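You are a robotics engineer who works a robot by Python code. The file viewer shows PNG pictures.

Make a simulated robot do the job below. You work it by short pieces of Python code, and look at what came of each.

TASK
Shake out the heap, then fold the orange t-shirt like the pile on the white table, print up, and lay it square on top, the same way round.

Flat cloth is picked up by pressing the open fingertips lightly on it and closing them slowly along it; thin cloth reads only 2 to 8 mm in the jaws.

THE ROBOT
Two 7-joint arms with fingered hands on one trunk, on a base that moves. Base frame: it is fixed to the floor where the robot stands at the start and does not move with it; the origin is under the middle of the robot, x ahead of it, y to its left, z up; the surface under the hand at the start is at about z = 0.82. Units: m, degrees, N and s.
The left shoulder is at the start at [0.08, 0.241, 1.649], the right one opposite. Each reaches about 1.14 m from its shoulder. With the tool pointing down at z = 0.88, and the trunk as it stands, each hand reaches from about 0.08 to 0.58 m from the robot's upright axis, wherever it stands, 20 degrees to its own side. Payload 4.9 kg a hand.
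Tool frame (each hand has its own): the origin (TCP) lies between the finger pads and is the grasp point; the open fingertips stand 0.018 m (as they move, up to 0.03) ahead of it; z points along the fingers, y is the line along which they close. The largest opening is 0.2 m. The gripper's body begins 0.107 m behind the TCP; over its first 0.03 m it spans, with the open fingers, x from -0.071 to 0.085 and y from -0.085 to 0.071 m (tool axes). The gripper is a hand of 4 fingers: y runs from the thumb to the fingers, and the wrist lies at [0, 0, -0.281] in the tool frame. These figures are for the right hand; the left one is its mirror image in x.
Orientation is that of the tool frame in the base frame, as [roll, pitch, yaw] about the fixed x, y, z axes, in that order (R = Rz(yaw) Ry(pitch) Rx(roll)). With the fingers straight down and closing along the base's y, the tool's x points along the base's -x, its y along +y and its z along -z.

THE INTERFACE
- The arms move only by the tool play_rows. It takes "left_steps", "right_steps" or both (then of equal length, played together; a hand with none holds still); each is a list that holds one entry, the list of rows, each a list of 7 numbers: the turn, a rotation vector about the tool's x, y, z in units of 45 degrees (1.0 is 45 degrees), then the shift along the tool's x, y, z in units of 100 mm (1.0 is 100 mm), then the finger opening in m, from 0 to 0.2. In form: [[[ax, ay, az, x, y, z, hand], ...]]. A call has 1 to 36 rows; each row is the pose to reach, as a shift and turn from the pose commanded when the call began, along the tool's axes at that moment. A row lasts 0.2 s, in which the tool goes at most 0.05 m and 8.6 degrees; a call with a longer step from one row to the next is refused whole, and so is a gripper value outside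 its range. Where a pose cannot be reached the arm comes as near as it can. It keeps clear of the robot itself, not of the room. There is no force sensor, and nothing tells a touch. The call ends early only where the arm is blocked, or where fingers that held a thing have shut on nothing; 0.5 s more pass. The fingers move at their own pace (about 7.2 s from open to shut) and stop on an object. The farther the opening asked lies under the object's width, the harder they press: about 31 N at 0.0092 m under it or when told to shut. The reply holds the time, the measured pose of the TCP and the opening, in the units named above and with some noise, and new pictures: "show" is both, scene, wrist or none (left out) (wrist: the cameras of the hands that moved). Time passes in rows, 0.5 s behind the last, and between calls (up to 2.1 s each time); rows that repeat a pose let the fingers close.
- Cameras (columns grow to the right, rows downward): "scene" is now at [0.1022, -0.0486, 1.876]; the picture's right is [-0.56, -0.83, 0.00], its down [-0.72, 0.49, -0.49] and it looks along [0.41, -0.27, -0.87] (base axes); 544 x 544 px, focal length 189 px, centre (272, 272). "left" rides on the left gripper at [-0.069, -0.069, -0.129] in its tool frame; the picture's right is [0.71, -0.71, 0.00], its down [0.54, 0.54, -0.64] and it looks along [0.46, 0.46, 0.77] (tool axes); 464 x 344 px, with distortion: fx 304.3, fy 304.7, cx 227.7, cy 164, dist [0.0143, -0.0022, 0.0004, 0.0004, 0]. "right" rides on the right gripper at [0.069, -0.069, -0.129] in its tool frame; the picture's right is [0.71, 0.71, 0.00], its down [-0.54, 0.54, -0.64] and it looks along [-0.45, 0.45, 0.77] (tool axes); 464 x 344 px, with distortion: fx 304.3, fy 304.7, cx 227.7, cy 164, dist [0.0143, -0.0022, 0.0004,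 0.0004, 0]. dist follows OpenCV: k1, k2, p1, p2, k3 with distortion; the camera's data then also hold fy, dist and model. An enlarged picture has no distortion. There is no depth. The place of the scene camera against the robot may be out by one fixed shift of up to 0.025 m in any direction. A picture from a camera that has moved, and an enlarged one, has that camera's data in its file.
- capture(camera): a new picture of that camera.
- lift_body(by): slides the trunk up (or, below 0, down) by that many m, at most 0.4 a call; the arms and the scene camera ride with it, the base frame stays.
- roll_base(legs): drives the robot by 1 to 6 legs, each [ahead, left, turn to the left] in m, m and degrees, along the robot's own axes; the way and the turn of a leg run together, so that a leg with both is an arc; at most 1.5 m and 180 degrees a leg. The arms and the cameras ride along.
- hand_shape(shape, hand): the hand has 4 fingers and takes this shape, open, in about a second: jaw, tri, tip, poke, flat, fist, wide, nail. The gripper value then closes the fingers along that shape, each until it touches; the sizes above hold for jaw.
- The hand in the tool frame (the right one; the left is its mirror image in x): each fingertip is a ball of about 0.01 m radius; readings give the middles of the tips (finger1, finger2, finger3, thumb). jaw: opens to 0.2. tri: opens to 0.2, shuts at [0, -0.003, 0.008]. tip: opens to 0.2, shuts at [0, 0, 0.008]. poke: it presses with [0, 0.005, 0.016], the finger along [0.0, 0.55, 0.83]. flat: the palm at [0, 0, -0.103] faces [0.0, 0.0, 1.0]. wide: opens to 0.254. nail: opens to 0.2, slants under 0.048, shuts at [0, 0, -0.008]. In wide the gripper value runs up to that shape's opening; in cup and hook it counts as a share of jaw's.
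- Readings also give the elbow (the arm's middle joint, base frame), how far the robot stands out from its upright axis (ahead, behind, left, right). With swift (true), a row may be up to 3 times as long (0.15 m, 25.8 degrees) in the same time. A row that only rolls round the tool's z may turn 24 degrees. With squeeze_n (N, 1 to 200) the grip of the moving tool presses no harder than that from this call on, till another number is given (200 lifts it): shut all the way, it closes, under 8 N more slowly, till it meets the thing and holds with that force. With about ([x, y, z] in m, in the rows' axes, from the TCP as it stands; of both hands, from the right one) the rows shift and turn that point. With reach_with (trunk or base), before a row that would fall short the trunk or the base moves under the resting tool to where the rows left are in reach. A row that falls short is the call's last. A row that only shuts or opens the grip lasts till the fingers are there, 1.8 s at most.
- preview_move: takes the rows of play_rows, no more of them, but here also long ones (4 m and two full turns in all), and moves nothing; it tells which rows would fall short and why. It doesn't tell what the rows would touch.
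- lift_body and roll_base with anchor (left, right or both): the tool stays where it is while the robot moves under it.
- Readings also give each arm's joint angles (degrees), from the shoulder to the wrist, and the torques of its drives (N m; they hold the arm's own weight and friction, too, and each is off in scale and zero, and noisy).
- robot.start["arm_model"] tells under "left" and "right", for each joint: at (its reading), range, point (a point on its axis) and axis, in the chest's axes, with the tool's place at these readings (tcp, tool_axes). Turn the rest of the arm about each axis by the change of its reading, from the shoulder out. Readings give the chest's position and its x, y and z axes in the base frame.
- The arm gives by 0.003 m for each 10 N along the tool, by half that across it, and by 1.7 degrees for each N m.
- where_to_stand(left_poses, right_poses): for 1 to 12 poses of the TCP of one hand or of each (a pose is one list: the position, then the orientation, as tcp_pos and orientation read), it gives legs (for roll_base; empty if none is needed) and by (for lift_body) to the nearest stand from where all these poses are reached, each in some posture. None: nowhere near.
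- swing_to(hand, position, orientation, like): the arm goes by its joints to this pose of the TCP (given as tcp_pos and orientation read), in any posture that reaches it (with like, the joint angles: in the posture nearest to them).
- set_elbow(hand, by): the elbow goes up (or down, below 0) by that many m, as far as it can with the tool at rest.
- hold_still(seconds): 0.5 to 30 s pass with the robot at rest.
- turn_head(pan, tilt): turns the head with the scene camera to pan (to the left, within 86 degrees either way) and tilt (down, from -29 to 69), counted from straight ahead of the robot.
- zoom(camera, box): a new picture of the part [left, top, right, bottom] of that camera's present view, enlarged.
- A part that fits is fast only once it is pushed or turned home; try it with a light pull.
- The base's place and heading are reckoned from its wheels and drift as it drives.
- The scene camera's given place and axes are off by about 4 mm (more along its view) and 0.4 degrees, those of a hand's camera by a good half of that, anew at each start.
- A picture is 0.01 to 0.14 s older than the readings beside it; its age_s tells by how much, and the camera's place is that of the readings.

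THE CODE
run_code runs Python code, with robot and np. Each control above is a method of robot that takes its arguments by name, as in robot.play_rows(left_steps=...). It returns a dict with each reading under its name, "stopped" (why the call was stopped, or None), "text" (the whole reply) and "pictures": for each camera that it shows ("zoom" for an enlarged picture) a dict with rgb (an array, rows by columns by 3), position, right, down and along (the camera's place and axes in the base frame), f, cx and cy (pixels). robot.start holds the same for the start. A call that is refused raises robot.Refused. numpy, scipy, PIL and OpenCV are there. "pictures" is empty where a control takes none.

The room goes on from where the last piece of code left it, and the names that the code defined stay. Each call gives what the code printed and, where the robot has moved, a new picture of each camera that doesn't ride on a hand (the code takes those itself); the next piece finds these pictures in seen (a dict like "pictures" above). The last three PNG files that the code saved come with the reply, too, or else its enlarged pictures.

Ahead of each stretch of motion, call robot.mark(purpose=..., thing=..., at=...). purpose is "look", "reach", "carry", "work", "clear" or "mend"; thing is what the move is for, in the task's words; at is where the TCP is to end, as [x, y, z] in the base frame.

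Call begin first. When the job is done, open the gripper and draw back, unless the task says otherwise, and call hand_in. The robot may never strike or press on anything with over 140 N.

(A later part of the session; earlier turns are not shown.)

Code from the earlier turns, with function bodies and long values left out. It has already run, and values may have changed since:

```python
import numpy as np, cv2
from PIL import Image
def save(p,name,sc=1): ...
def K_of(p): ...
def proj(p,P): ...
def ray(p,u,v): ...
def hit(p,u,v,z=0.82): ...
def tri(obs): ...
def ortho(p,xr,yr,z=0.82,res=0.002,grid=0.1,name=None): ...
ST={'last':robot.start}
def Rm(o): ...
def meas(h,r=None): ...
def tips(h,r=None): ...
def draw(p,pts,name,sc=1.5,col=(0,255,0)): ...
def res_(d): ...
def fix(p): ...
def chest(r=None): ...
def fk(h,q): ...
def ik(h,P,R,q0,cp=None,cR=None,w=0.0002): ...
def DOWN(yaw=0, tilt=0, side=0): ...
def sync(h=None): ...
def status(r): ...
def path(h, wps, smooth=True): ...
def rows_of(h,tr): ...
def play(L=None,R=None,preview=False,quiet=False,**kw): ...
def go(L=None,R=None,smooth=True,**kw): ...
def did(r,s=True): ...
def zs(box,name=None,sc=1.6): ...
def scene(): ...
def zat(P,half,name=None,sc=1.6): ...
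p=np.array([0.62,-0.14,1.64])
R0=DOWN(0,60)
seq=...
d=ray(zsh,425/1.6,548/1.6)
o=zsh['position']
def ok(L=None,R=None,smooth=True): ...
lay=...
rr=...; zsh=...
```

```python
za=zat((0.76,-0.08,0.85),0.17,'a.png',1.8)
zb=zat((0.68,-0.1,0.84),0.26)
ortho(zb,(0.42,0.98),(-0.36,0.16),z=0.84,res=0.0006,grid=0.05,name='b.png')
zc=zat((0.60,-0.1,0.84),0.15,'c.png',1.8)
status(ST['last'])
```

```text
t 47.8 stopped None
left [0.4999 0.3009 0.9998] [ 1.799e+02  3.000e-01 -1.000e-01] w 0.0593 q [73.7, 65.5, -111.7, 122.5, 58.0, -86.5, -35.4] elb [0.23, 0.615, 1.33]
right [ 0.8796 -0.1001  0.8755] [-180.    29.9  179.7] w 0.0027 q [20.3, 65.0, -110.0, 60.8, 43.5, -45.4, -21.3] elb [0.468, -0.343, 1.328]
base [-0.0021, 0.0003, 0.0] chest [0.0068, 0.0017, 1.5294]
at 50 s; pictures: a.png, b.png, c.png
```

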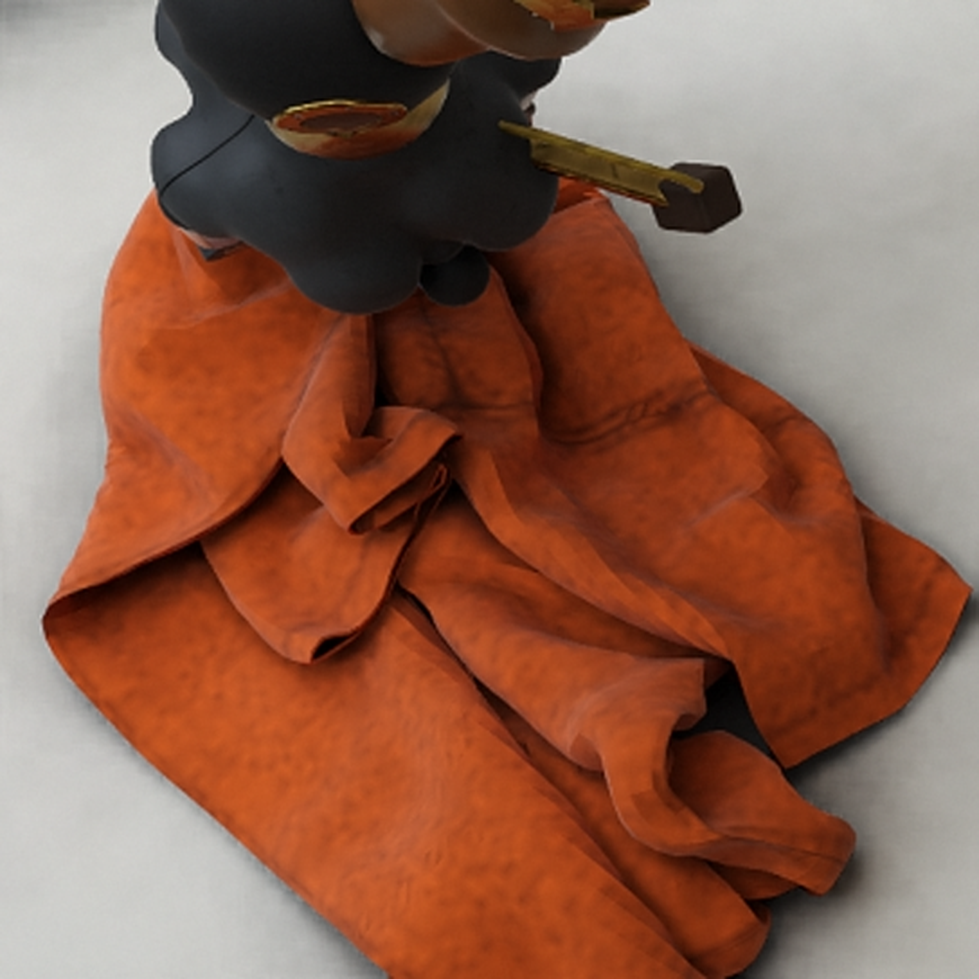

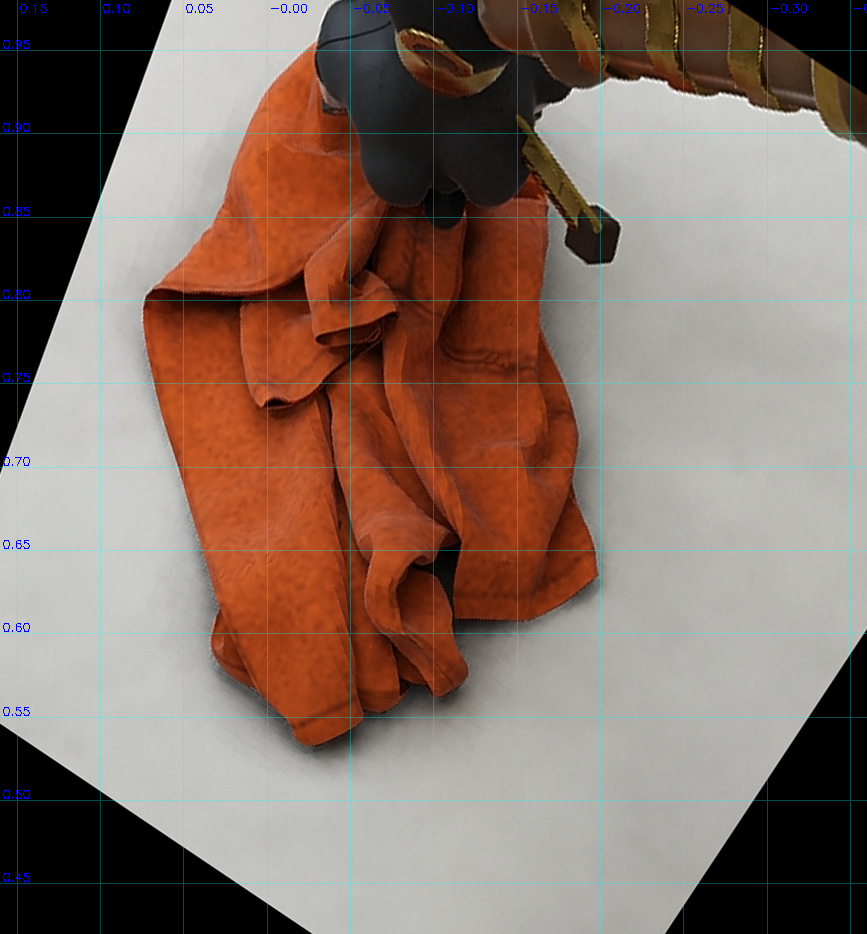

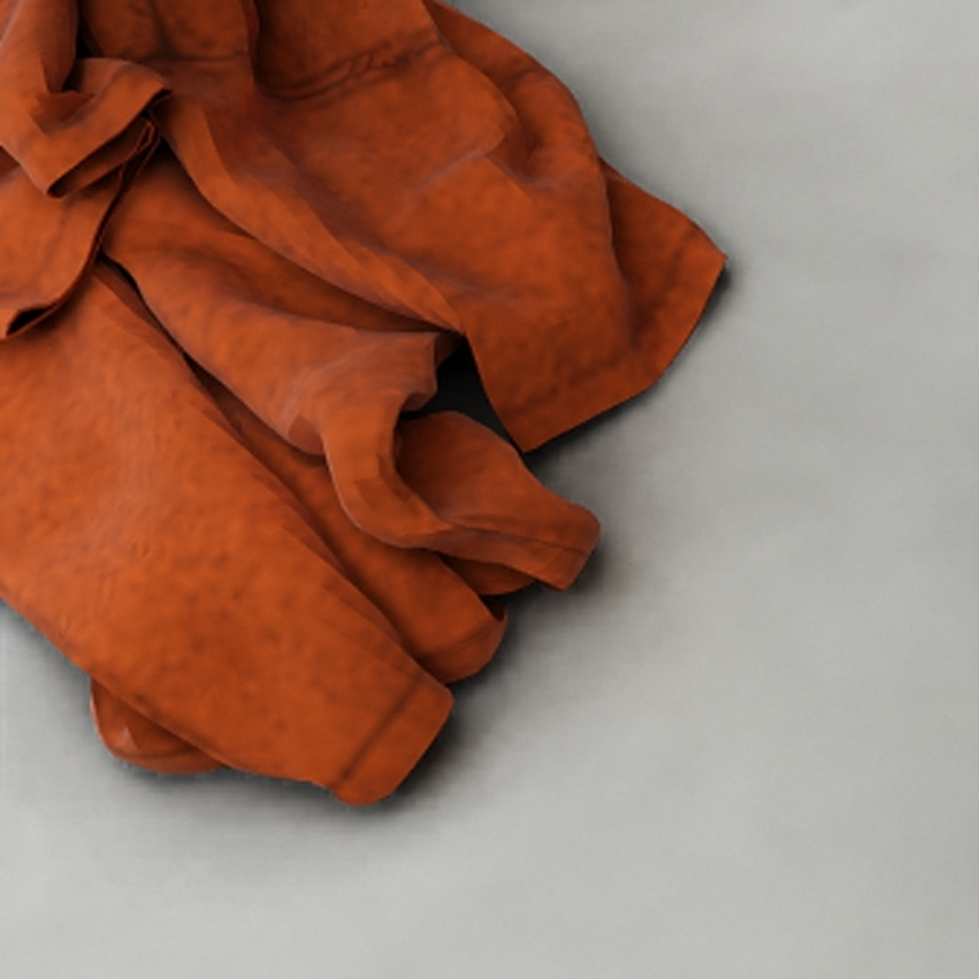

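```python
robot.mark(purpose='clear',thing='orange t-shirt',at=[0.70,-0.27,1.12])
Rw=[(None,None,0.055,4),((0.83,-0.12,0.98),DOWN(0,25),None,4),((0.70,-0.27,1.12),DOWN(0,0),0.05,7)]
Lw=[(None,None,None,4),((0.70,0.14,1.12),DOWN(180,0),0.05,11)]
if ok(Lw,Rw):
    r=go(Lw,Rw)
    robot.mark(purpose='reach',thing='sleeves of the orange t-shirt',at=[0.70,-0.27,1.0])
    did(robot.lift_body(by=-0.12))
    za=zat((0.78,-0.07,0.85),0.19,'a.png',1.8)
    rr=robot.capture(camera='right')['pictures']['right'];save(rr,'b.png',2)
    rl=robot.capture(camera='left')['pictures']['left'];save(rl,'c.png',2)
```

```text
every row is in reach
left fingertips at the last pose, as now bent (base frame): [[0.661, 0.14, 1.113], [0.7, 0.101, 1.113], [0.739, 0.14, 1.113], [0.7, 0.18, 1.113]]
right fingertips at the last pose, as now bent (base frame): [[0.695, -0.267, 1.11], [0.705, -0.252, 1.11], [0.722, -0.271, 1.119], [0.699, -0.278, 1.11]]
t 54.2 stopped None
left [0.6996 0.1395 1.1209] [ 1.8e+02 -2.0e-01 -1.0e-01] w 0.051 q [37.9, 71.5, -88.1, 97.1, 71.5, -93.8, -31.9] elb [0.44, 0.469, 1.389]
right [ 0.6993 -0.2699  1.1198] [ 1.798e+02 -1.000e-01 -1.799e+02] w 0.0489 q [49.3, 86.8, -102.8, 98.2, 84.9, -77.5, -40.2] elb [0.402, -0.553, 1.495]
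base [-0.0022, 0.0003, 0.0] chest [0.0079, 0.0004, 1.5291]
t 56.2 stopped None
left [0.6993 0.1392 1.0019] [ 1.8e+02 -3.0e-01 -1.0e-01] w 0.051 q [38.0, 71.5, -88.0, 97.1, 71.3, -93.9, -32.0] elb [0.44, 0.469, 1.269]
right [ 0.699  -0.2711  1.0006] [ 1.798e+02 -1.000e-01 -1.800e+02] w 0.0489 q [49.3, 86.6, -102.6, 98.1, 84.8, -77.7, -40.2] elb [0.401, -0.553, 1.375]
base [-0.0021, 0.0003, 0.0] chest [0.007, -0.0007, 1.4097]
at 56 s; pictures: scene, a.png, b.png, c.png
```

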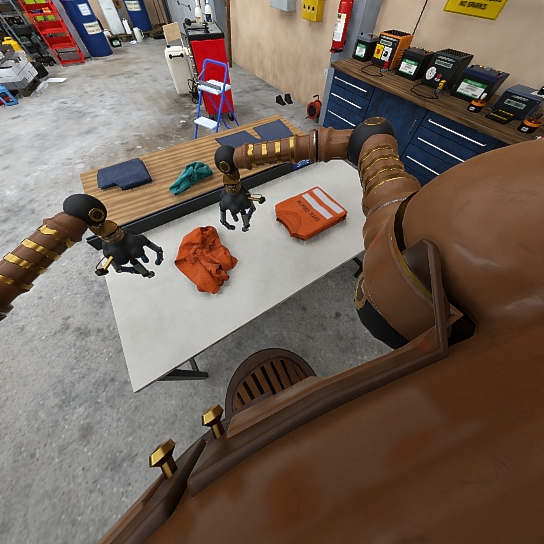

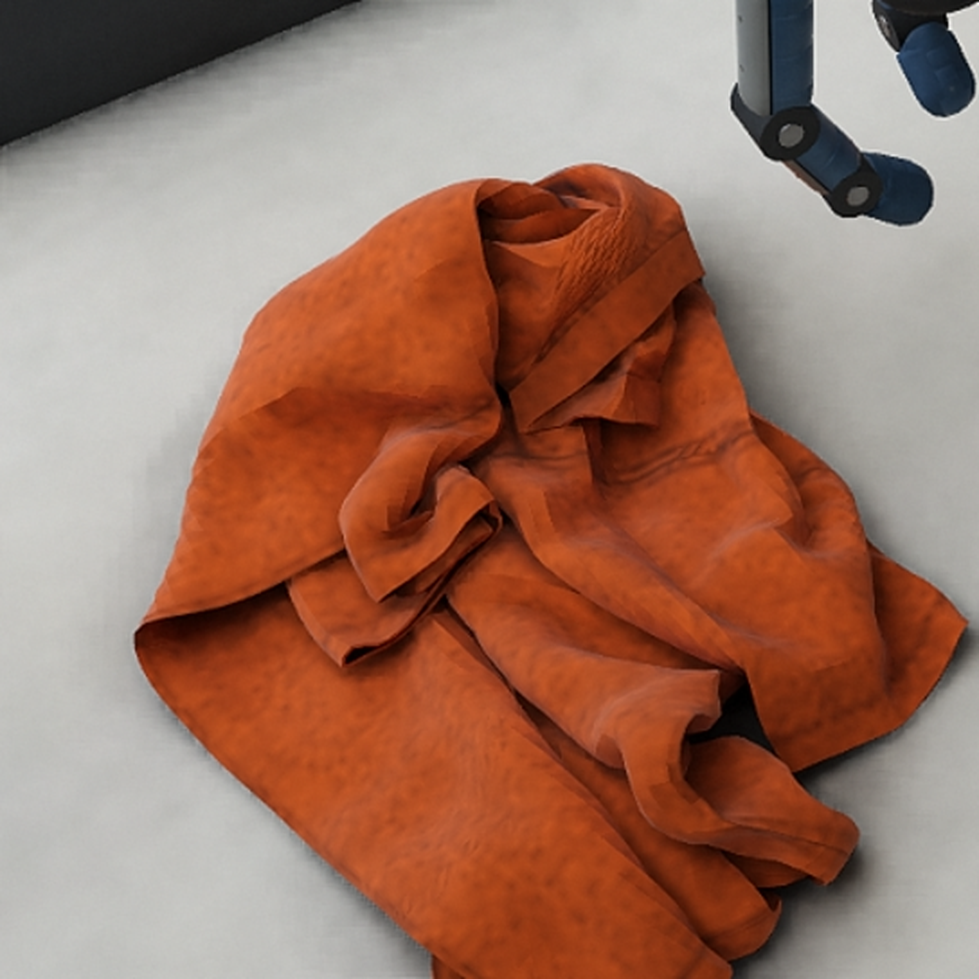

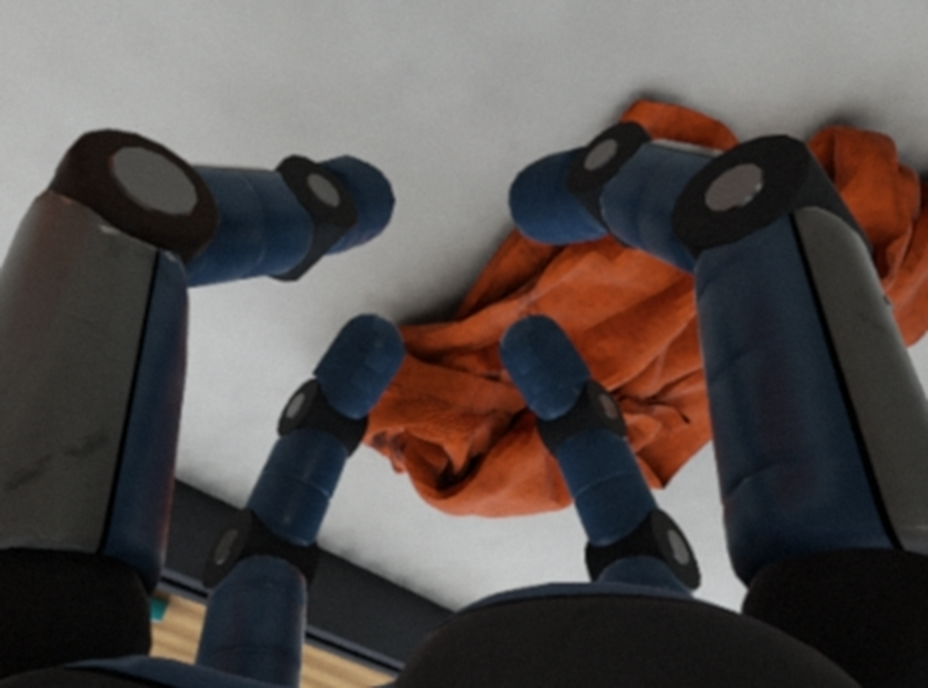

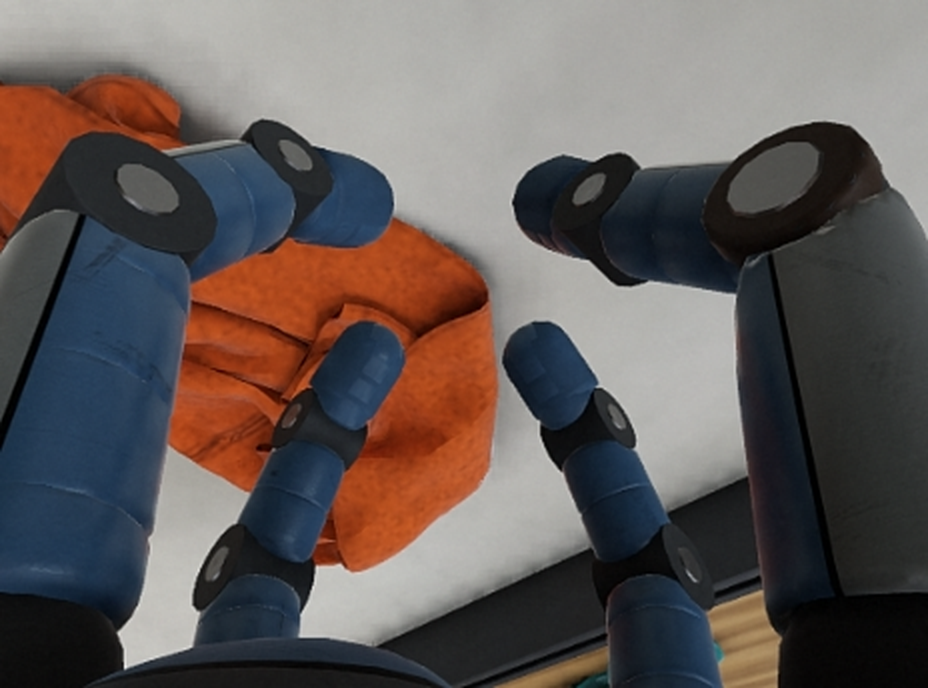

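```python
zl=robot.zoom(camera='left',box=[110,120,250,225])['pictures']['zoom'];save(zl,'b.png',2)
zr=robot.zoom(camera='right',box=[220,30,464,260])['pictures']['zoom'];save(zr,'c.png',2)
print(tri([(za,345/1.8,667/1.8),(rl,345/2,305/2)]))
print(tri([(za,135/1.8,635/1.8),(rl,488/2,290/2)]))
print(tri([(za,967/1.8,625/1.8),(rr,641/2,99/2)]))
print(hit(za,790/1.8,770/1.8,0.83),hit(za,745/1.8,670/1.8,0.84))
for z_ in (0.85,0.865,0.88): print(hit(za,378/1.8,602/1.8,z_),hit(za,495/1.8,505/1.8,z_),hit(za,430/1.8,500/1.8,z_),hit(za,495/1.8,410/1.8,z_))
zs1=zat((0.79,-0.06,0.87),0.08,'a.png',1.7)
```

```text
(array([0.74027681, 0.0066342 , 0.84670563]), [np.float64(0.001259139526589622), np.float64(0.0012591395265894524)])
(array([0.79928139, 0.06872377, 0.840405  ]), [np.float64(0.0020304626550568276), np.float64(0.0020304626550567066)])
(array([ 0.6400321 , -0.19893549,  0.82471253]), [np.float64(0.0005782242540872286), np.float64(0.0005782242540872649)])
[ 0.61657247 -0.11219257  0.83      ] [ 0.65866316 -0.11713686  0.84      ]
[ 0.75656542 -0.01464887  0.85      ] [ 0.77355044 -0.06970655  0.85      ] [ 0.78980565 -0.04976276  0.85      ] [ 0.81630516 -0.08850681  0.85      ]
[ 0.74429062 -0.01533426  0.865     ] [ 0.76095113 -0.06934003  0.865     ] [ 0.77689578 -0.04977728  0.865     ] [ 0.802889  -0.0877811  0.865    ]
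[ 0.73201582 -0.01601965  0.88      ] [ 0.74835182 -0.06897352  0.88      ] [ 0.76398591 -0.0497918   0.88      ] [ 0.78947284 -0.0870554   0.88      ]
at 56 s; pictures: b.png, c.png, a.png
```

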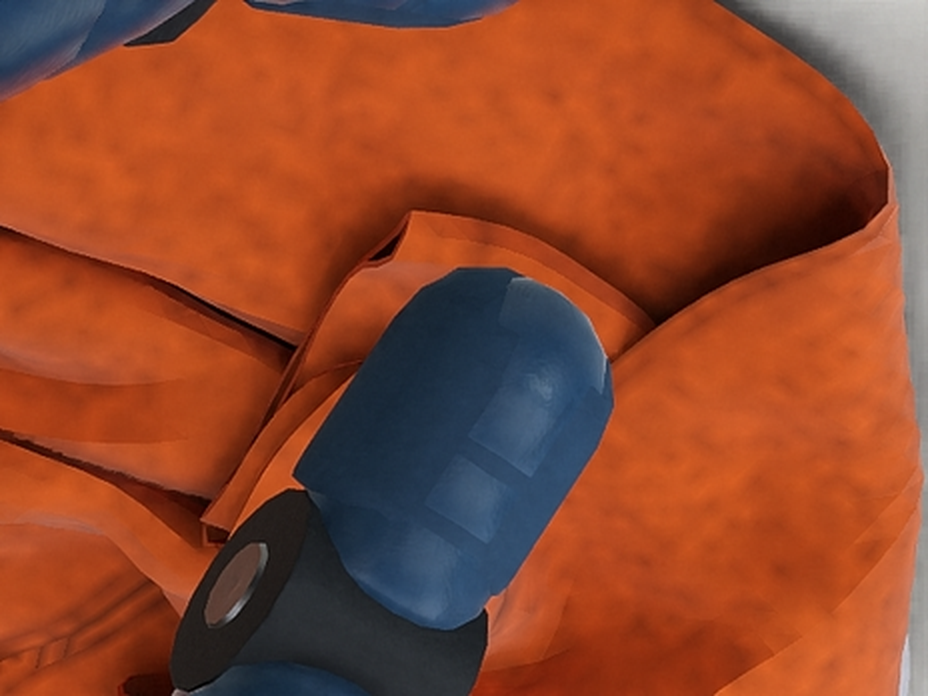

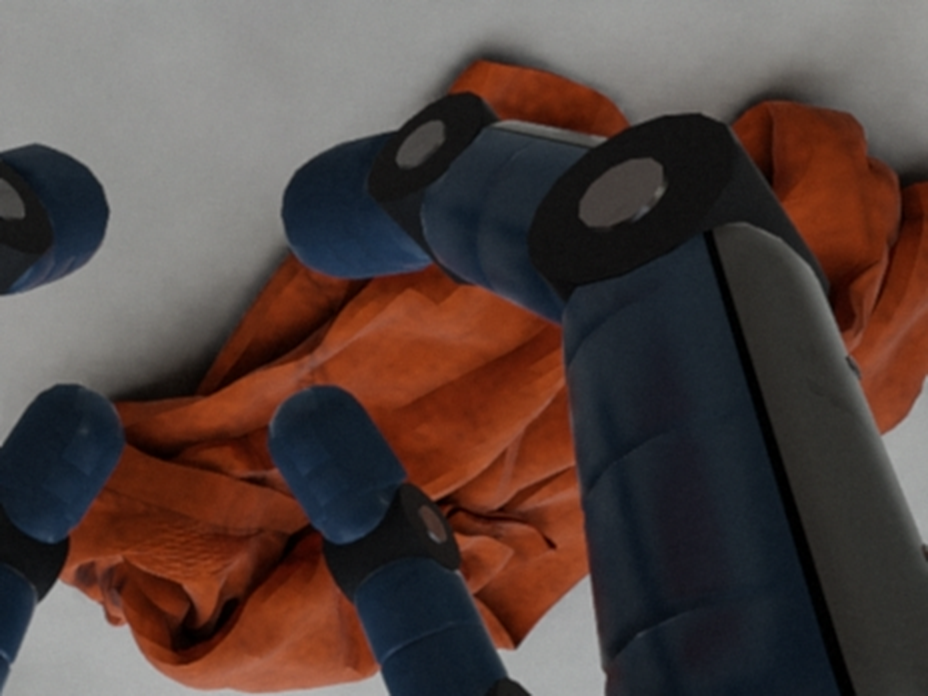

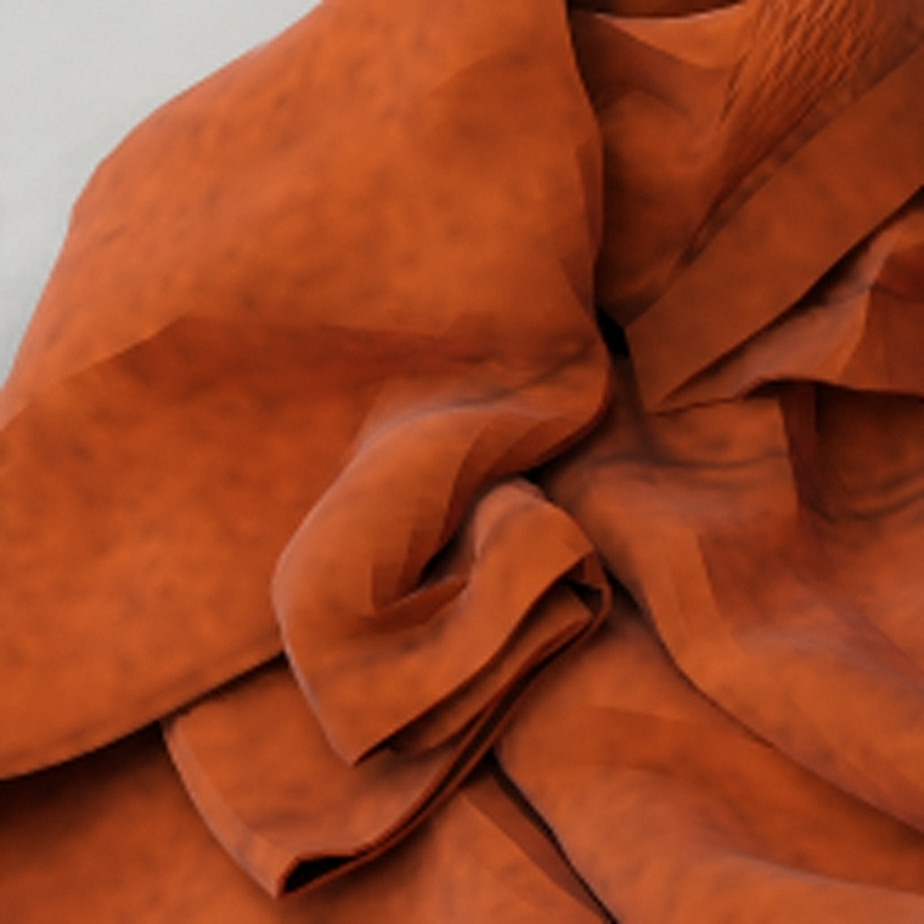

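```python
robot.mark(purpose='reach',thing='right sleeve of the orange t-shirt',at=[0.643,-0.152,0.842])
Rw=[((0.645,-0.16,0.90),DOWN(),0.045,5),((0.643,-0.152,0.842),None,None,5),(None,None,0.0,2)]
if ok(R=Rw):
    r=go(R=Rw);print(r['right_fingertips'])
    robot.mark(purpose='reach',thing='left sleeve of the orange t-shirt',at=[0.763,-0.038,0.94])
    Rw=[((0.645,-0.17,0.89),None,None,3),((0.67,-0.26,0.93),None,None,5)]
    Lw=[((0.763,-0.038,0.95),DOWN(180),0.045,8)]
    if ok(Lw,Rw):
        r=go(Lw,Rw);print(r['right_fingertips'])
        za=zat((0.74,-0.10,0.86),0.24,'a.png',1.8)
        rr=robot.capture(camera='right')['pictures']['right'];save(rr,'b.png',2)
        rl=robot.capture(camera='left')['pictures']['left'];save(rl,'c.png',2)
```

```text
every row is in reach
right fingertips at the last pose, as now bent (base frame): [[0.609, -0.151, 0.833], [0.644, -0.116, 0.833], [0.678, -0.151, 0.832], [0.644, -0.186, 0.833]]
t 60.6 stopped None
left [0.6995 0.1392 1.0004] [ 1.8e+02 -2.0e-01 -1.0e-01] w 0.051 q [37.9, 71.4, -88.0, 96.9, 71.3, -93.8, -32.1] elb [0.44, 0.469, 1.268]
right [ 0.6444 -0.1515  0.8426] [-179.9    0.3  180. ] w 0.0025 q [39.1, 74.8, -112.5, 97.2, 70.4, -70.3, -25.4] elb [0.436, -0.481, 1.277]
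base [-0.0021, 0.0003, 0.0] chest [0.007, -0.0, 1.4097]
[[0.0129, 0.0008, 0.0092], [-0.0009, 0.0134, 0.0076], [-0.0154, 0.0019, 0.0073], [-0.0001, -0.0092, 0.0092]]
every row is in reach
left fingertips at the last pose, as now bent (base frame): [[0.728, -0.038, 0.941], [0.764, -0.073, 0.941], [0.798, -0.038, 0.941], [0.763, -0.003, 0.941]]
right fingertips at the last pose, as now bent (base frame): [[0.659, -0.258, 0.921], [0.672, -0.245, 0.922], [0.686, -0.257, 0.922], [0.671, -0.269, 0.921]]
t 63.4 stopped None
left [ 0.7634 -0.0388  0.9485] [-1.798e+02  2.000e-01 -1.000e-01] w 0.0458 q [11.9, 70.4, -84.7, 69.7, 69.6, -88.0, -32.8] elb [0.502, 0.287, 1.262]
right [ 0.6704 -0.2593  0.9291] [-179.9    0.2  180. ] w 0.0025 q [49.5, 82.2, -107.9, 100.4, 78.2, -73.9, -36.2] elb [0.396, -0.551, 1.335]
base [-0.0021, 0.0003, 0.0] chest [0.0077, -0.0019, 1.4084]
[[0.0118, 0.0007, 0.0089], [-0.0009, 0.0134, 0.0076], [-0.0154, 0.0019, 0.0073], [-0.0001, -0.0092, 0.0092]]
at 64 s; pictures: scene, a.png, b.png, c.png
```

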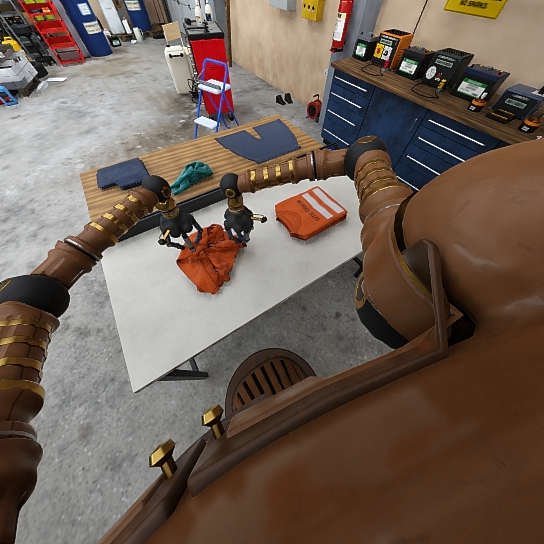

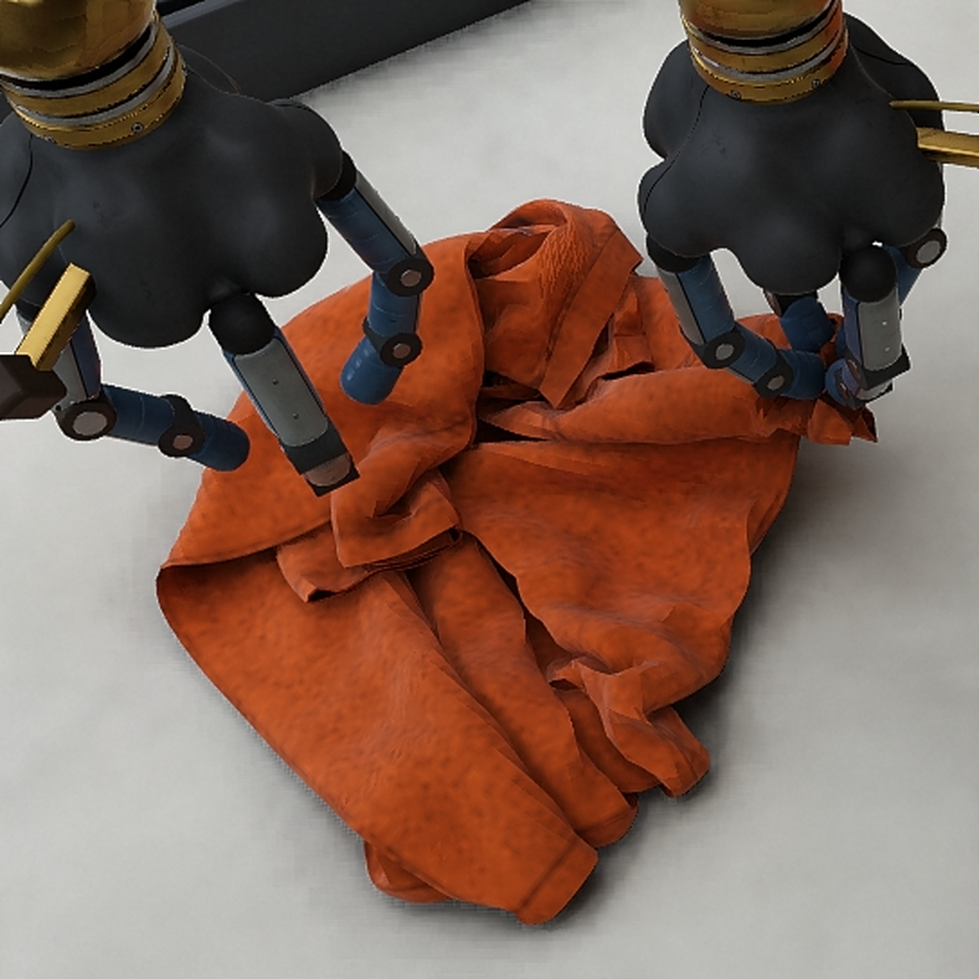

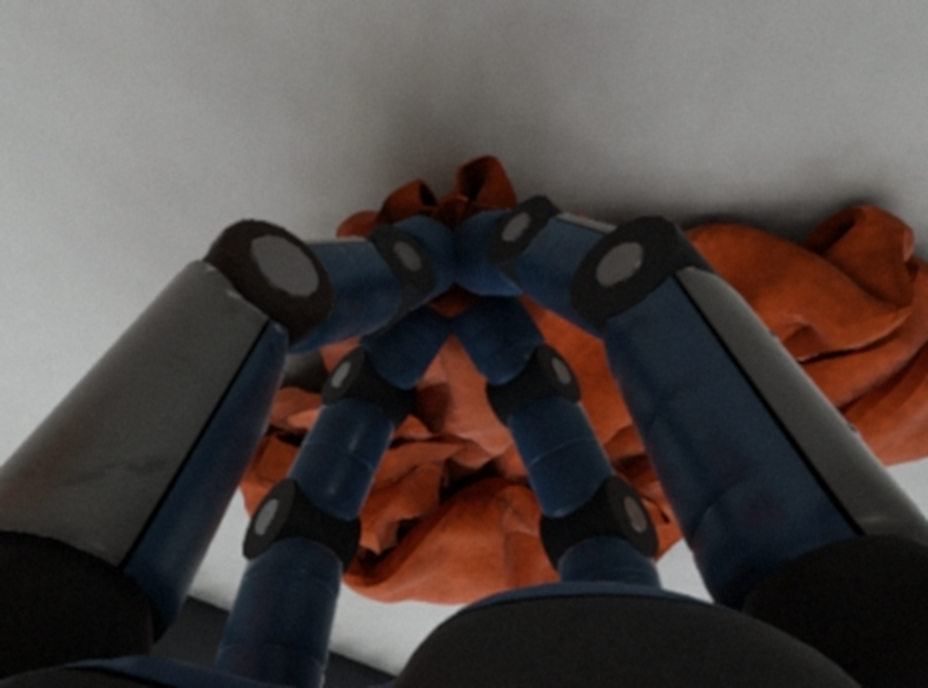

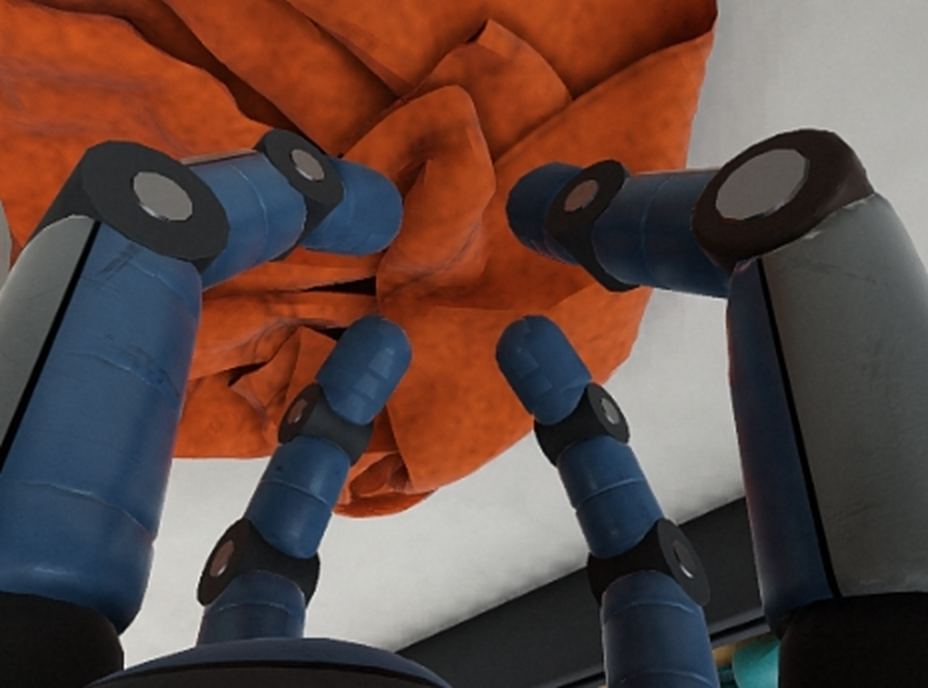

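```python
print(tri([(za,345/1.8,567/1.8),(rl,462/2,88/2)]))
print(tri([(za,308/1.8,601/1.8),(rl,488/2,20/2)]))
print(tri([(za,473/1.8,440/1.8),(rl,378/2,300/2)]))
print(tri([(za,372/1.8,520/1.8),(rl,432/2,160/2)]))
print(tri([(za,330/1.8,500/1.8),(rl,495/2,185/2)]))
print(tri([(za,412/1.8,573/1.8),(rl,395/2,97/2)]))
```

```text
(array([ 0.75096726, -0.02214729,  0.84621265]), [np.float64(0.00016978983732158113), np.float64(0.00016978983732147677)])
(array([7.40607456e-01, 4.21603895e-04, 8.48485101e-01]), [np.float64(0.00019827090272540952), np.float64(0.00019827090272536818)])
(array([ 0.78318411, -0.10778716,  0.8578    ]), [np.float64(0.005701931920510648), np.float64(0.005701931920510855)])
(array([ 0.75777232, -0.04472821,  0.86106599]), [np.float64(0.0009390362361719925), np.float64(0.0009390362361720718)])
(array([ 0.78081374, -0.03347391,  0.86178297]), [np.float64(0.0023213147344102168), np.float64(0.0023213147344100606)])
(array([ 0.73796507, -0.04683798,  0.8346686 ]), [np.float64(0.0007786446118059753), np.float64(0.0007786446118059373)])
at 64 s; pictures: none, as the robot has not moved
```

```python
robot.mark(purpose='reach',thing='left sleeve of the orange t-shirt',at=[0.762,-0.045,0.859])
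r=go(L=[((0.762,-0.045,0.859),None,None,6),(None,None,0.0,2)]);print(r['left_fingertips'])
robot.mark(purpose='work',thing='shake out the orange t-shirt',at=[0.68,0.22,1.52])
Lw=[((0.75,0.0,0.96),DOWN(180,0),None,4),((0.70,0.15,1.22),DOWN(180,25),None,9),((0.68,0.22,1.52),DOWN(180,55),None,9)]
Rw=[((0.68,-0.27,0.98),DOWN(0,0),None,4),((0.69,-0.30,1.22),DOWN(0,25),None,9),((0.68,-0.31,1.52),DOWN(0,55),None,9)]
if ok(Lw,Rw):
    r=go(Lw,Rw);print(r['left_fingertips'],r['right_fingertips'])
    za=zat((0.68,-0.05,1.25),0.5,'a.png',1.8)
    rr=robot.capture(camera='right')['pictures']['right'];save(rr,'b.png',1.5)
    rl=robot.capture(camera='left')['pictures']['left'];save(rl,'c.png',1.5)
```

```text
t 68.6 stopped None
left [ 0.7626 -0.0445  0.8573] [-1.798e+02  2.000e-01 -1.000e-01] w 0.0 q [8.7, 65.5, -87.4, 61.6, 66.9, -80.7, -35.9] elb [0.489, 0.262, 1.225]
right [ 0.6704 -0.2593  0.9291] [-179.9    0.2  180. ] w 0.0025 q [49.5, 82.2, -107.9, 100.3, 78.2, -73.9, -36.2] elb [0.397, -0.551, 1.335]
base [-0.0021, 0.0003, 0.0] chest [0.0076, -0.0021, 1.4085]
[[-0.0112, 0.0, 0.0109], [-0.0006, 0.014, 0.0099], [0.0137, 0.0006, 0.0097], [-0.0007, -0.0132, 0.0097]]
every row is in reach
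left fingertips at the last pose, as now bent (base frame): [[0.682, 0.219, 1.503], [0.688, 0.205, 1.513], [0.696, 0.219, 1.525], [0.687, 0.232, 1.514]]
right fingertips at the last pose, as now bent (base frame): [[0.68, -0.308, 1.505], [0.686, -0.294, 1.516], [0.694, -0.306, 1.527], [0.687, -0.318, 1.515]]
t 74.1 stopped None
left [0.6791 0.2194 1.5193] [-179.4  -54.9   -0.6] w 0.0 q [54.7, 97.9, -51.6, 127.6, 66.7, -97.7, -24.1] elb [0.36, 0.581, 1.496]
right [ 0.6781 -0.3079  1.5201] [180.   55.  179.9] w 0.0026 q [76.9, 110.3, -58.5, 126.9, 77.6, -72.2, -27.4] elb [0.208, -0.634, 1.584]
base [-0.0021, 0.0003, 0.0] chest [0.005, -0.0005, 1.4083]
[[-0.0112, 0.0, 0.0109], [-0.0003, 0.0134, 0.0102], [0.0139, -0.0004, 0.0096], [-0.0007, -0.0132, 0.0097]] [[0.0118, 0.0007, 0.0089], [-0.0009, 0.0134, 0.0076], [-0.0154, 0.0019, 0.0073], [0.0002, -0.0103, 0.0084]]
at 75 s; pictures: scene, a.png, b.png, c.png
```

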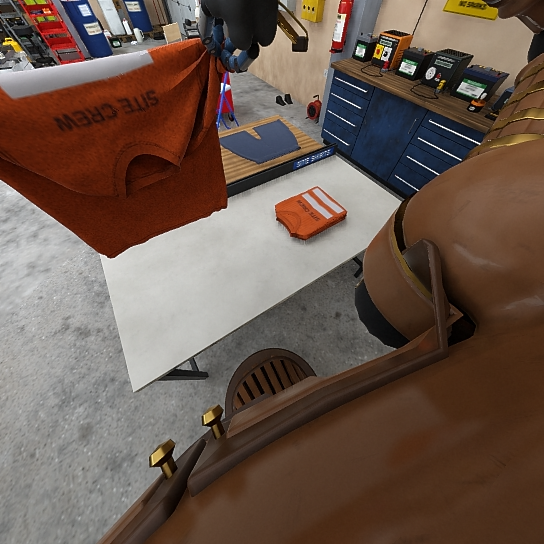

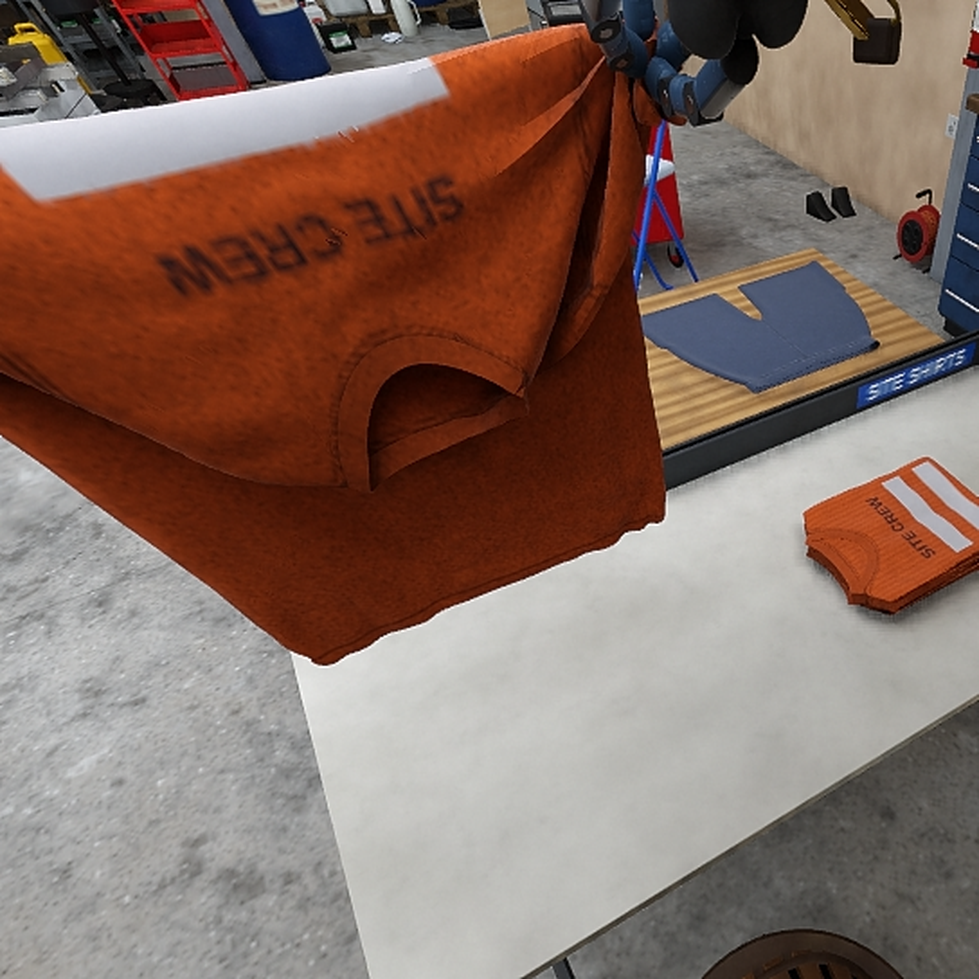

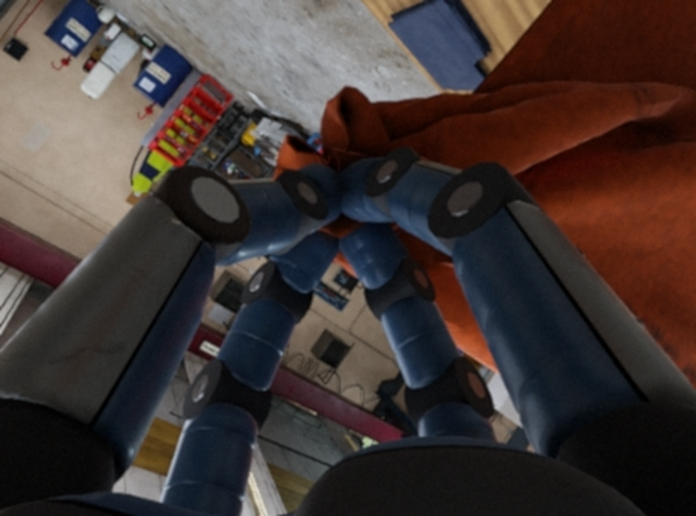

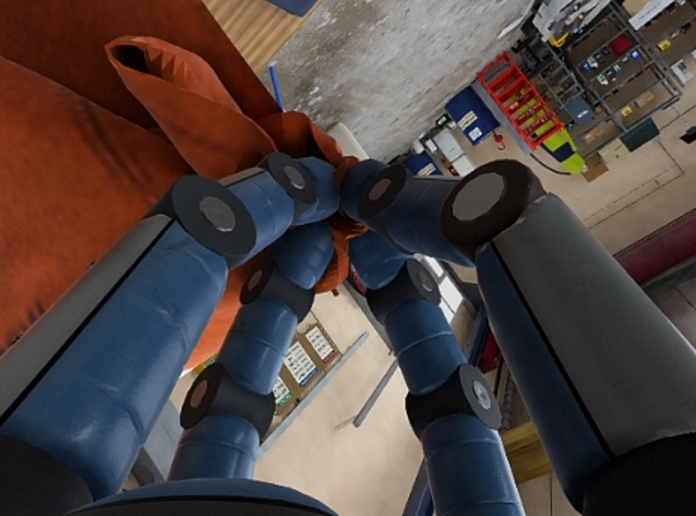

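```python
def hitx(p,u,v,x):
    d=ray(p,u,v);o=p['position'];return np.round(o+d*(x-o[0])/d[0],3)
for x in (0.66,0.69,0.72):
    print(x,[hitx(za,u/1.8,v/1.8,x) for u,v in [(325,663),(663,520),(372,490),(527,410),(40,200),(450,97)]])
s=scene()
def orthox(p,yr,zr,x,res=0.001,name=None):
    ys=np.arange(yr[1],yr[0],-res);zz=np.arange(zr[1],zr[0],-res)
    Z,Y=np.meshgrid(zz,ys,indexing='ij');uv,d=proj(p,np.stack([np.full_like(Z,x),Y,Z],-1));uv[d<=0]=-10
    im=cv2.remap(p['rgb'],uv[...,0].astype(np.float32),uv[...,1].astype(np.float32),cv2.INTER_CUBIC)
    for y in np.arange(np.ceil(yr[0]*10)/10,yr[1],0.1):
        c=int((yr[1]-y)/res);cv2.line(im,(c,0),(c,im.shape[0]),(0,255,255),1);cv2.putText(im,'%.1f'%y,(c+2,12),0,0.4,(0,0,255),1)
    for z in np.arange(np.ceil(zr[0]*10)/10,zr[1],0.1):
        c=int((zr[1]-z)/res);cv2.line(im,(0,c),(im.shape[1],c),(0,255,255),1);cv2.putText(im,'%.1f'%z,(2,c-2),0,0.4,(0,0,255),1)
    Image.fromarray(im).save(name)
zb=zs([0,0,290,290]);orthox(zb,(-0.45,0.35),(0.95,1.6),0.69,name='a.png')
zc=zs([70,190,240,290],'b.png')
zd=zs([150,290,330,420],'c.png')
for u,v in [(160,377),(208,374),(193,360)]: print(hit(s,u,v,0.02))
```

```text
0.66 [array([0.66 , 0.178, 1.147]), array([ 0.66, -0.22,  1.14]), array([0.66 , 0.032, 1.3  ]), array([ 0.66 , -0.12 ,  1.321]), array([0.66 , 0.072, 1.507]), array([ 0.66 , -0.155,  1.517])]
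0.69 [array([0.69 , 0.19 , 1.121]), array([ 0.69 , -0.229,  1.113]), array([0.69 , 0.037, 1.282]), array([ 0.69 , -0.124,  1.304]), array([0.69 , 0.079, 1.5  ]), array([ 0.69 , -0.16 ,  1.511])]
0.72 [array([0.72 , 0.203, 1.094]), array([ 0.72 , -0.238,  1.086]), array([0.72 , 0.041, 1.264]), array([ 0.72 , -0.127,  1.287]), array([0.72 , 0.086, 1.493]), array([ 0.72 , -0.166,  1.504])]
[0.58402925 0.63539989 0.02      ]
[0.40212089 0.3304932  0.02      ]
[0.5552772  0.38659961 0.02      ]
at 76 s; pictures: a.png, b.png, c.png
```

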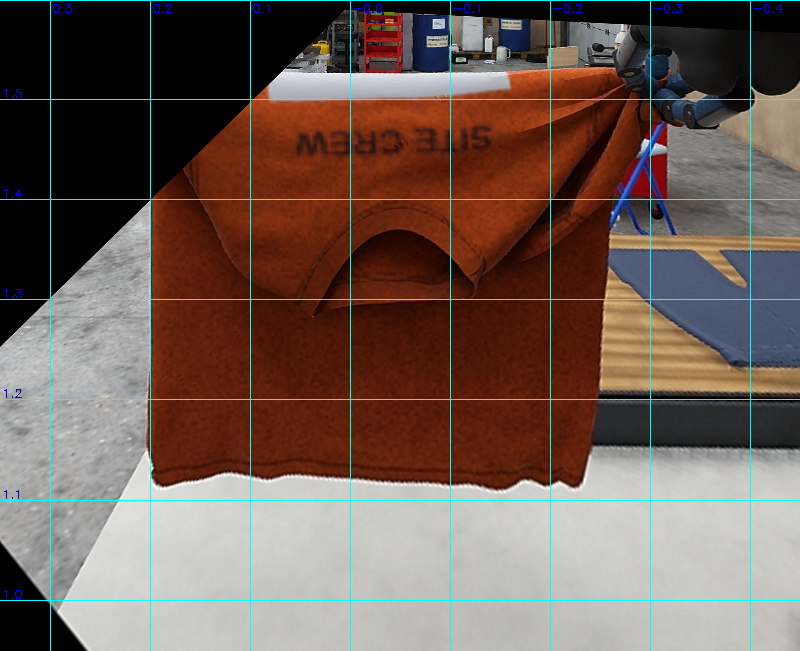

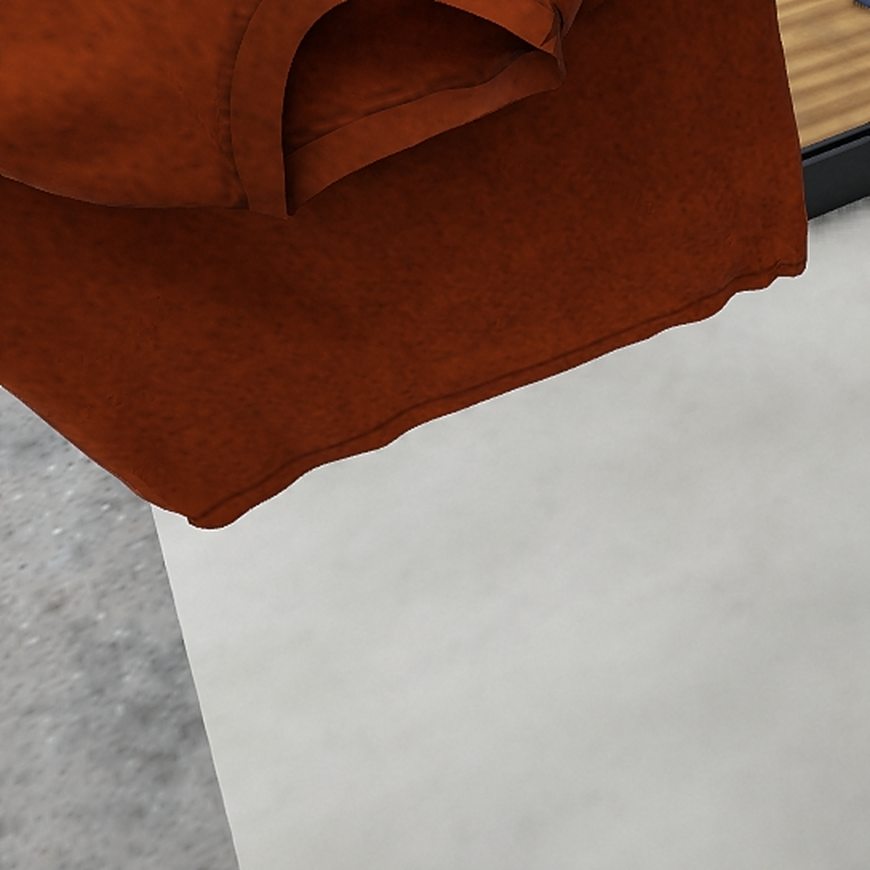

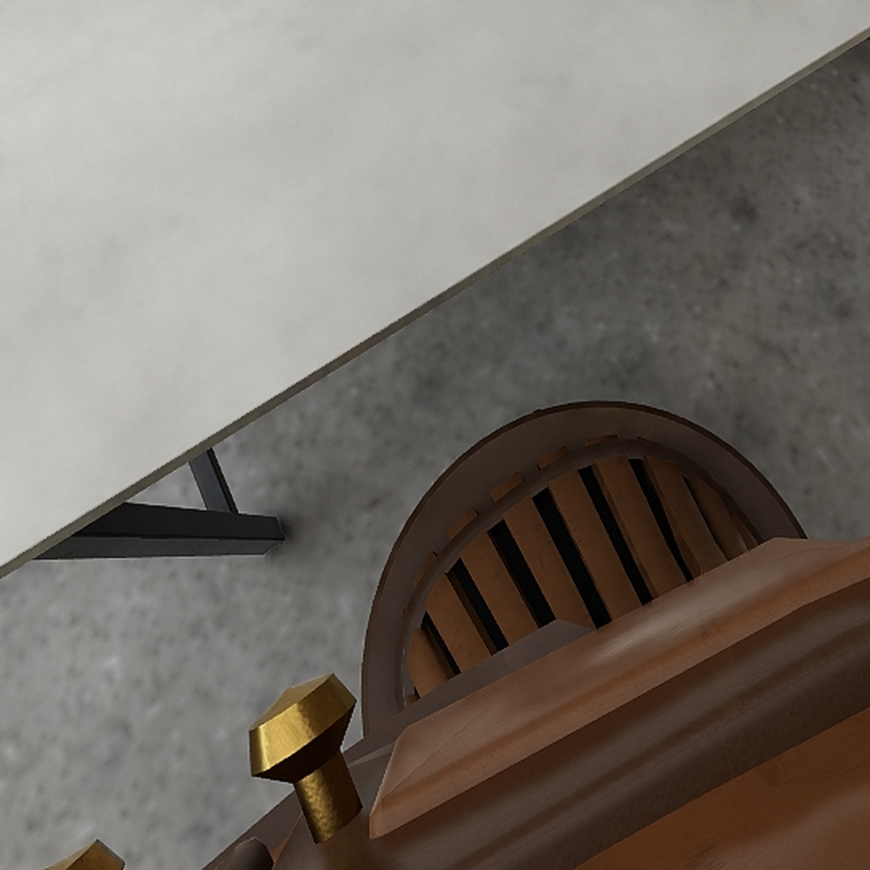

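```python
robot.mark(purpose='work',thing='spread the orange t-shirt',at=[0.90,0.215,0.87])
def pair(lst,yl,yr):
    return [((x,yl,z),DOWN(180,t),w,n) for x,z,t,w,n in lst],[((x,yr,z),DOWN(0,t),w,n) for x,z,t,w,n in lst]
Lw,Rw=pair([(0.57,1.36,28,None,7),(0.54,1.25,15,None,4),(0.72,1.04,15,None,9),(0.92,0.865,25,None,9)],0.215,-0.305)
if ok(Lw,Rw):
    r=go(Lw,Rw)
    robot.mark(purpose='look',thing='orange t-shirt',at=[0.92,0.215,0.865])
    r=did(robot.turn_head(pan=-5,tilt=55),False)
    za=zat((0.70,-0.04,0.83),0.42,'a.png',1.8)
    ortho(za,(0.33,1.1),(-0.45,0.4),z=0.83,res=0.001,grid=0.05,name='b.png')
```

```text
every row is in reach
left fingertips at the last pose, as now bent (base frame): [[0.914, 0.216, 0.849], [0.923, 0.203, 0.855], [0.937, 0.217, 0.861], [0.924, 0.229, 0.856]]
right fingertips at the last pose, as now bent (base frame): [[0.914, -0.304, 0.852], [0.925, -0.29, 0.858], [0.938, -0.302, 0.864], [0.924, -0.314, 0.858]]
t 83.5 stopped None
left [0.9198 0.2161 0.8646] [-179.8  -25.     0.2] w 0.0 q [31.7, 67.2, -94.7, 65.1, 52.9, -57.2, -46.0] elb [0.451, 0.422, 1.2329]
right [ 0.9199 -0.3042  0.8657] [-179.7   25.1  180. ] w 0.0029 q [37.2, 74.0, -105.5, 64.7, 63.9, -48.9, -49.5] elb [0.444, -0.467, 1.275]
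base [-0.0021, 0.0003, 0.0] chest [0.0082, -0.0005, 1.4088]
t 84.8 stopped None
left [0.9199 0.2161 0.8646] [-1.798e+02 -2.500e+01  1.000e-01] w 0.0 q [31.7, 67.2, -94.7, 65.1, 52.9, -57.2, -46.0] elb [0.451, 0.422, 1.2329]
right [ 0.9209 -0.304   0.8658] [-179.8   25.1  180. ] w 0.0029 q [37.0, 74.0, -105.4, 64.4, 64.0, -48.9, -49.6] elb [0.445, -0.466, 1.275]
base [-0.0021, 0.0003, 0.0] chest [0.0084, -0.0005, 1.4088]
at 85 s; pictures: scene, a.png, b.png
```

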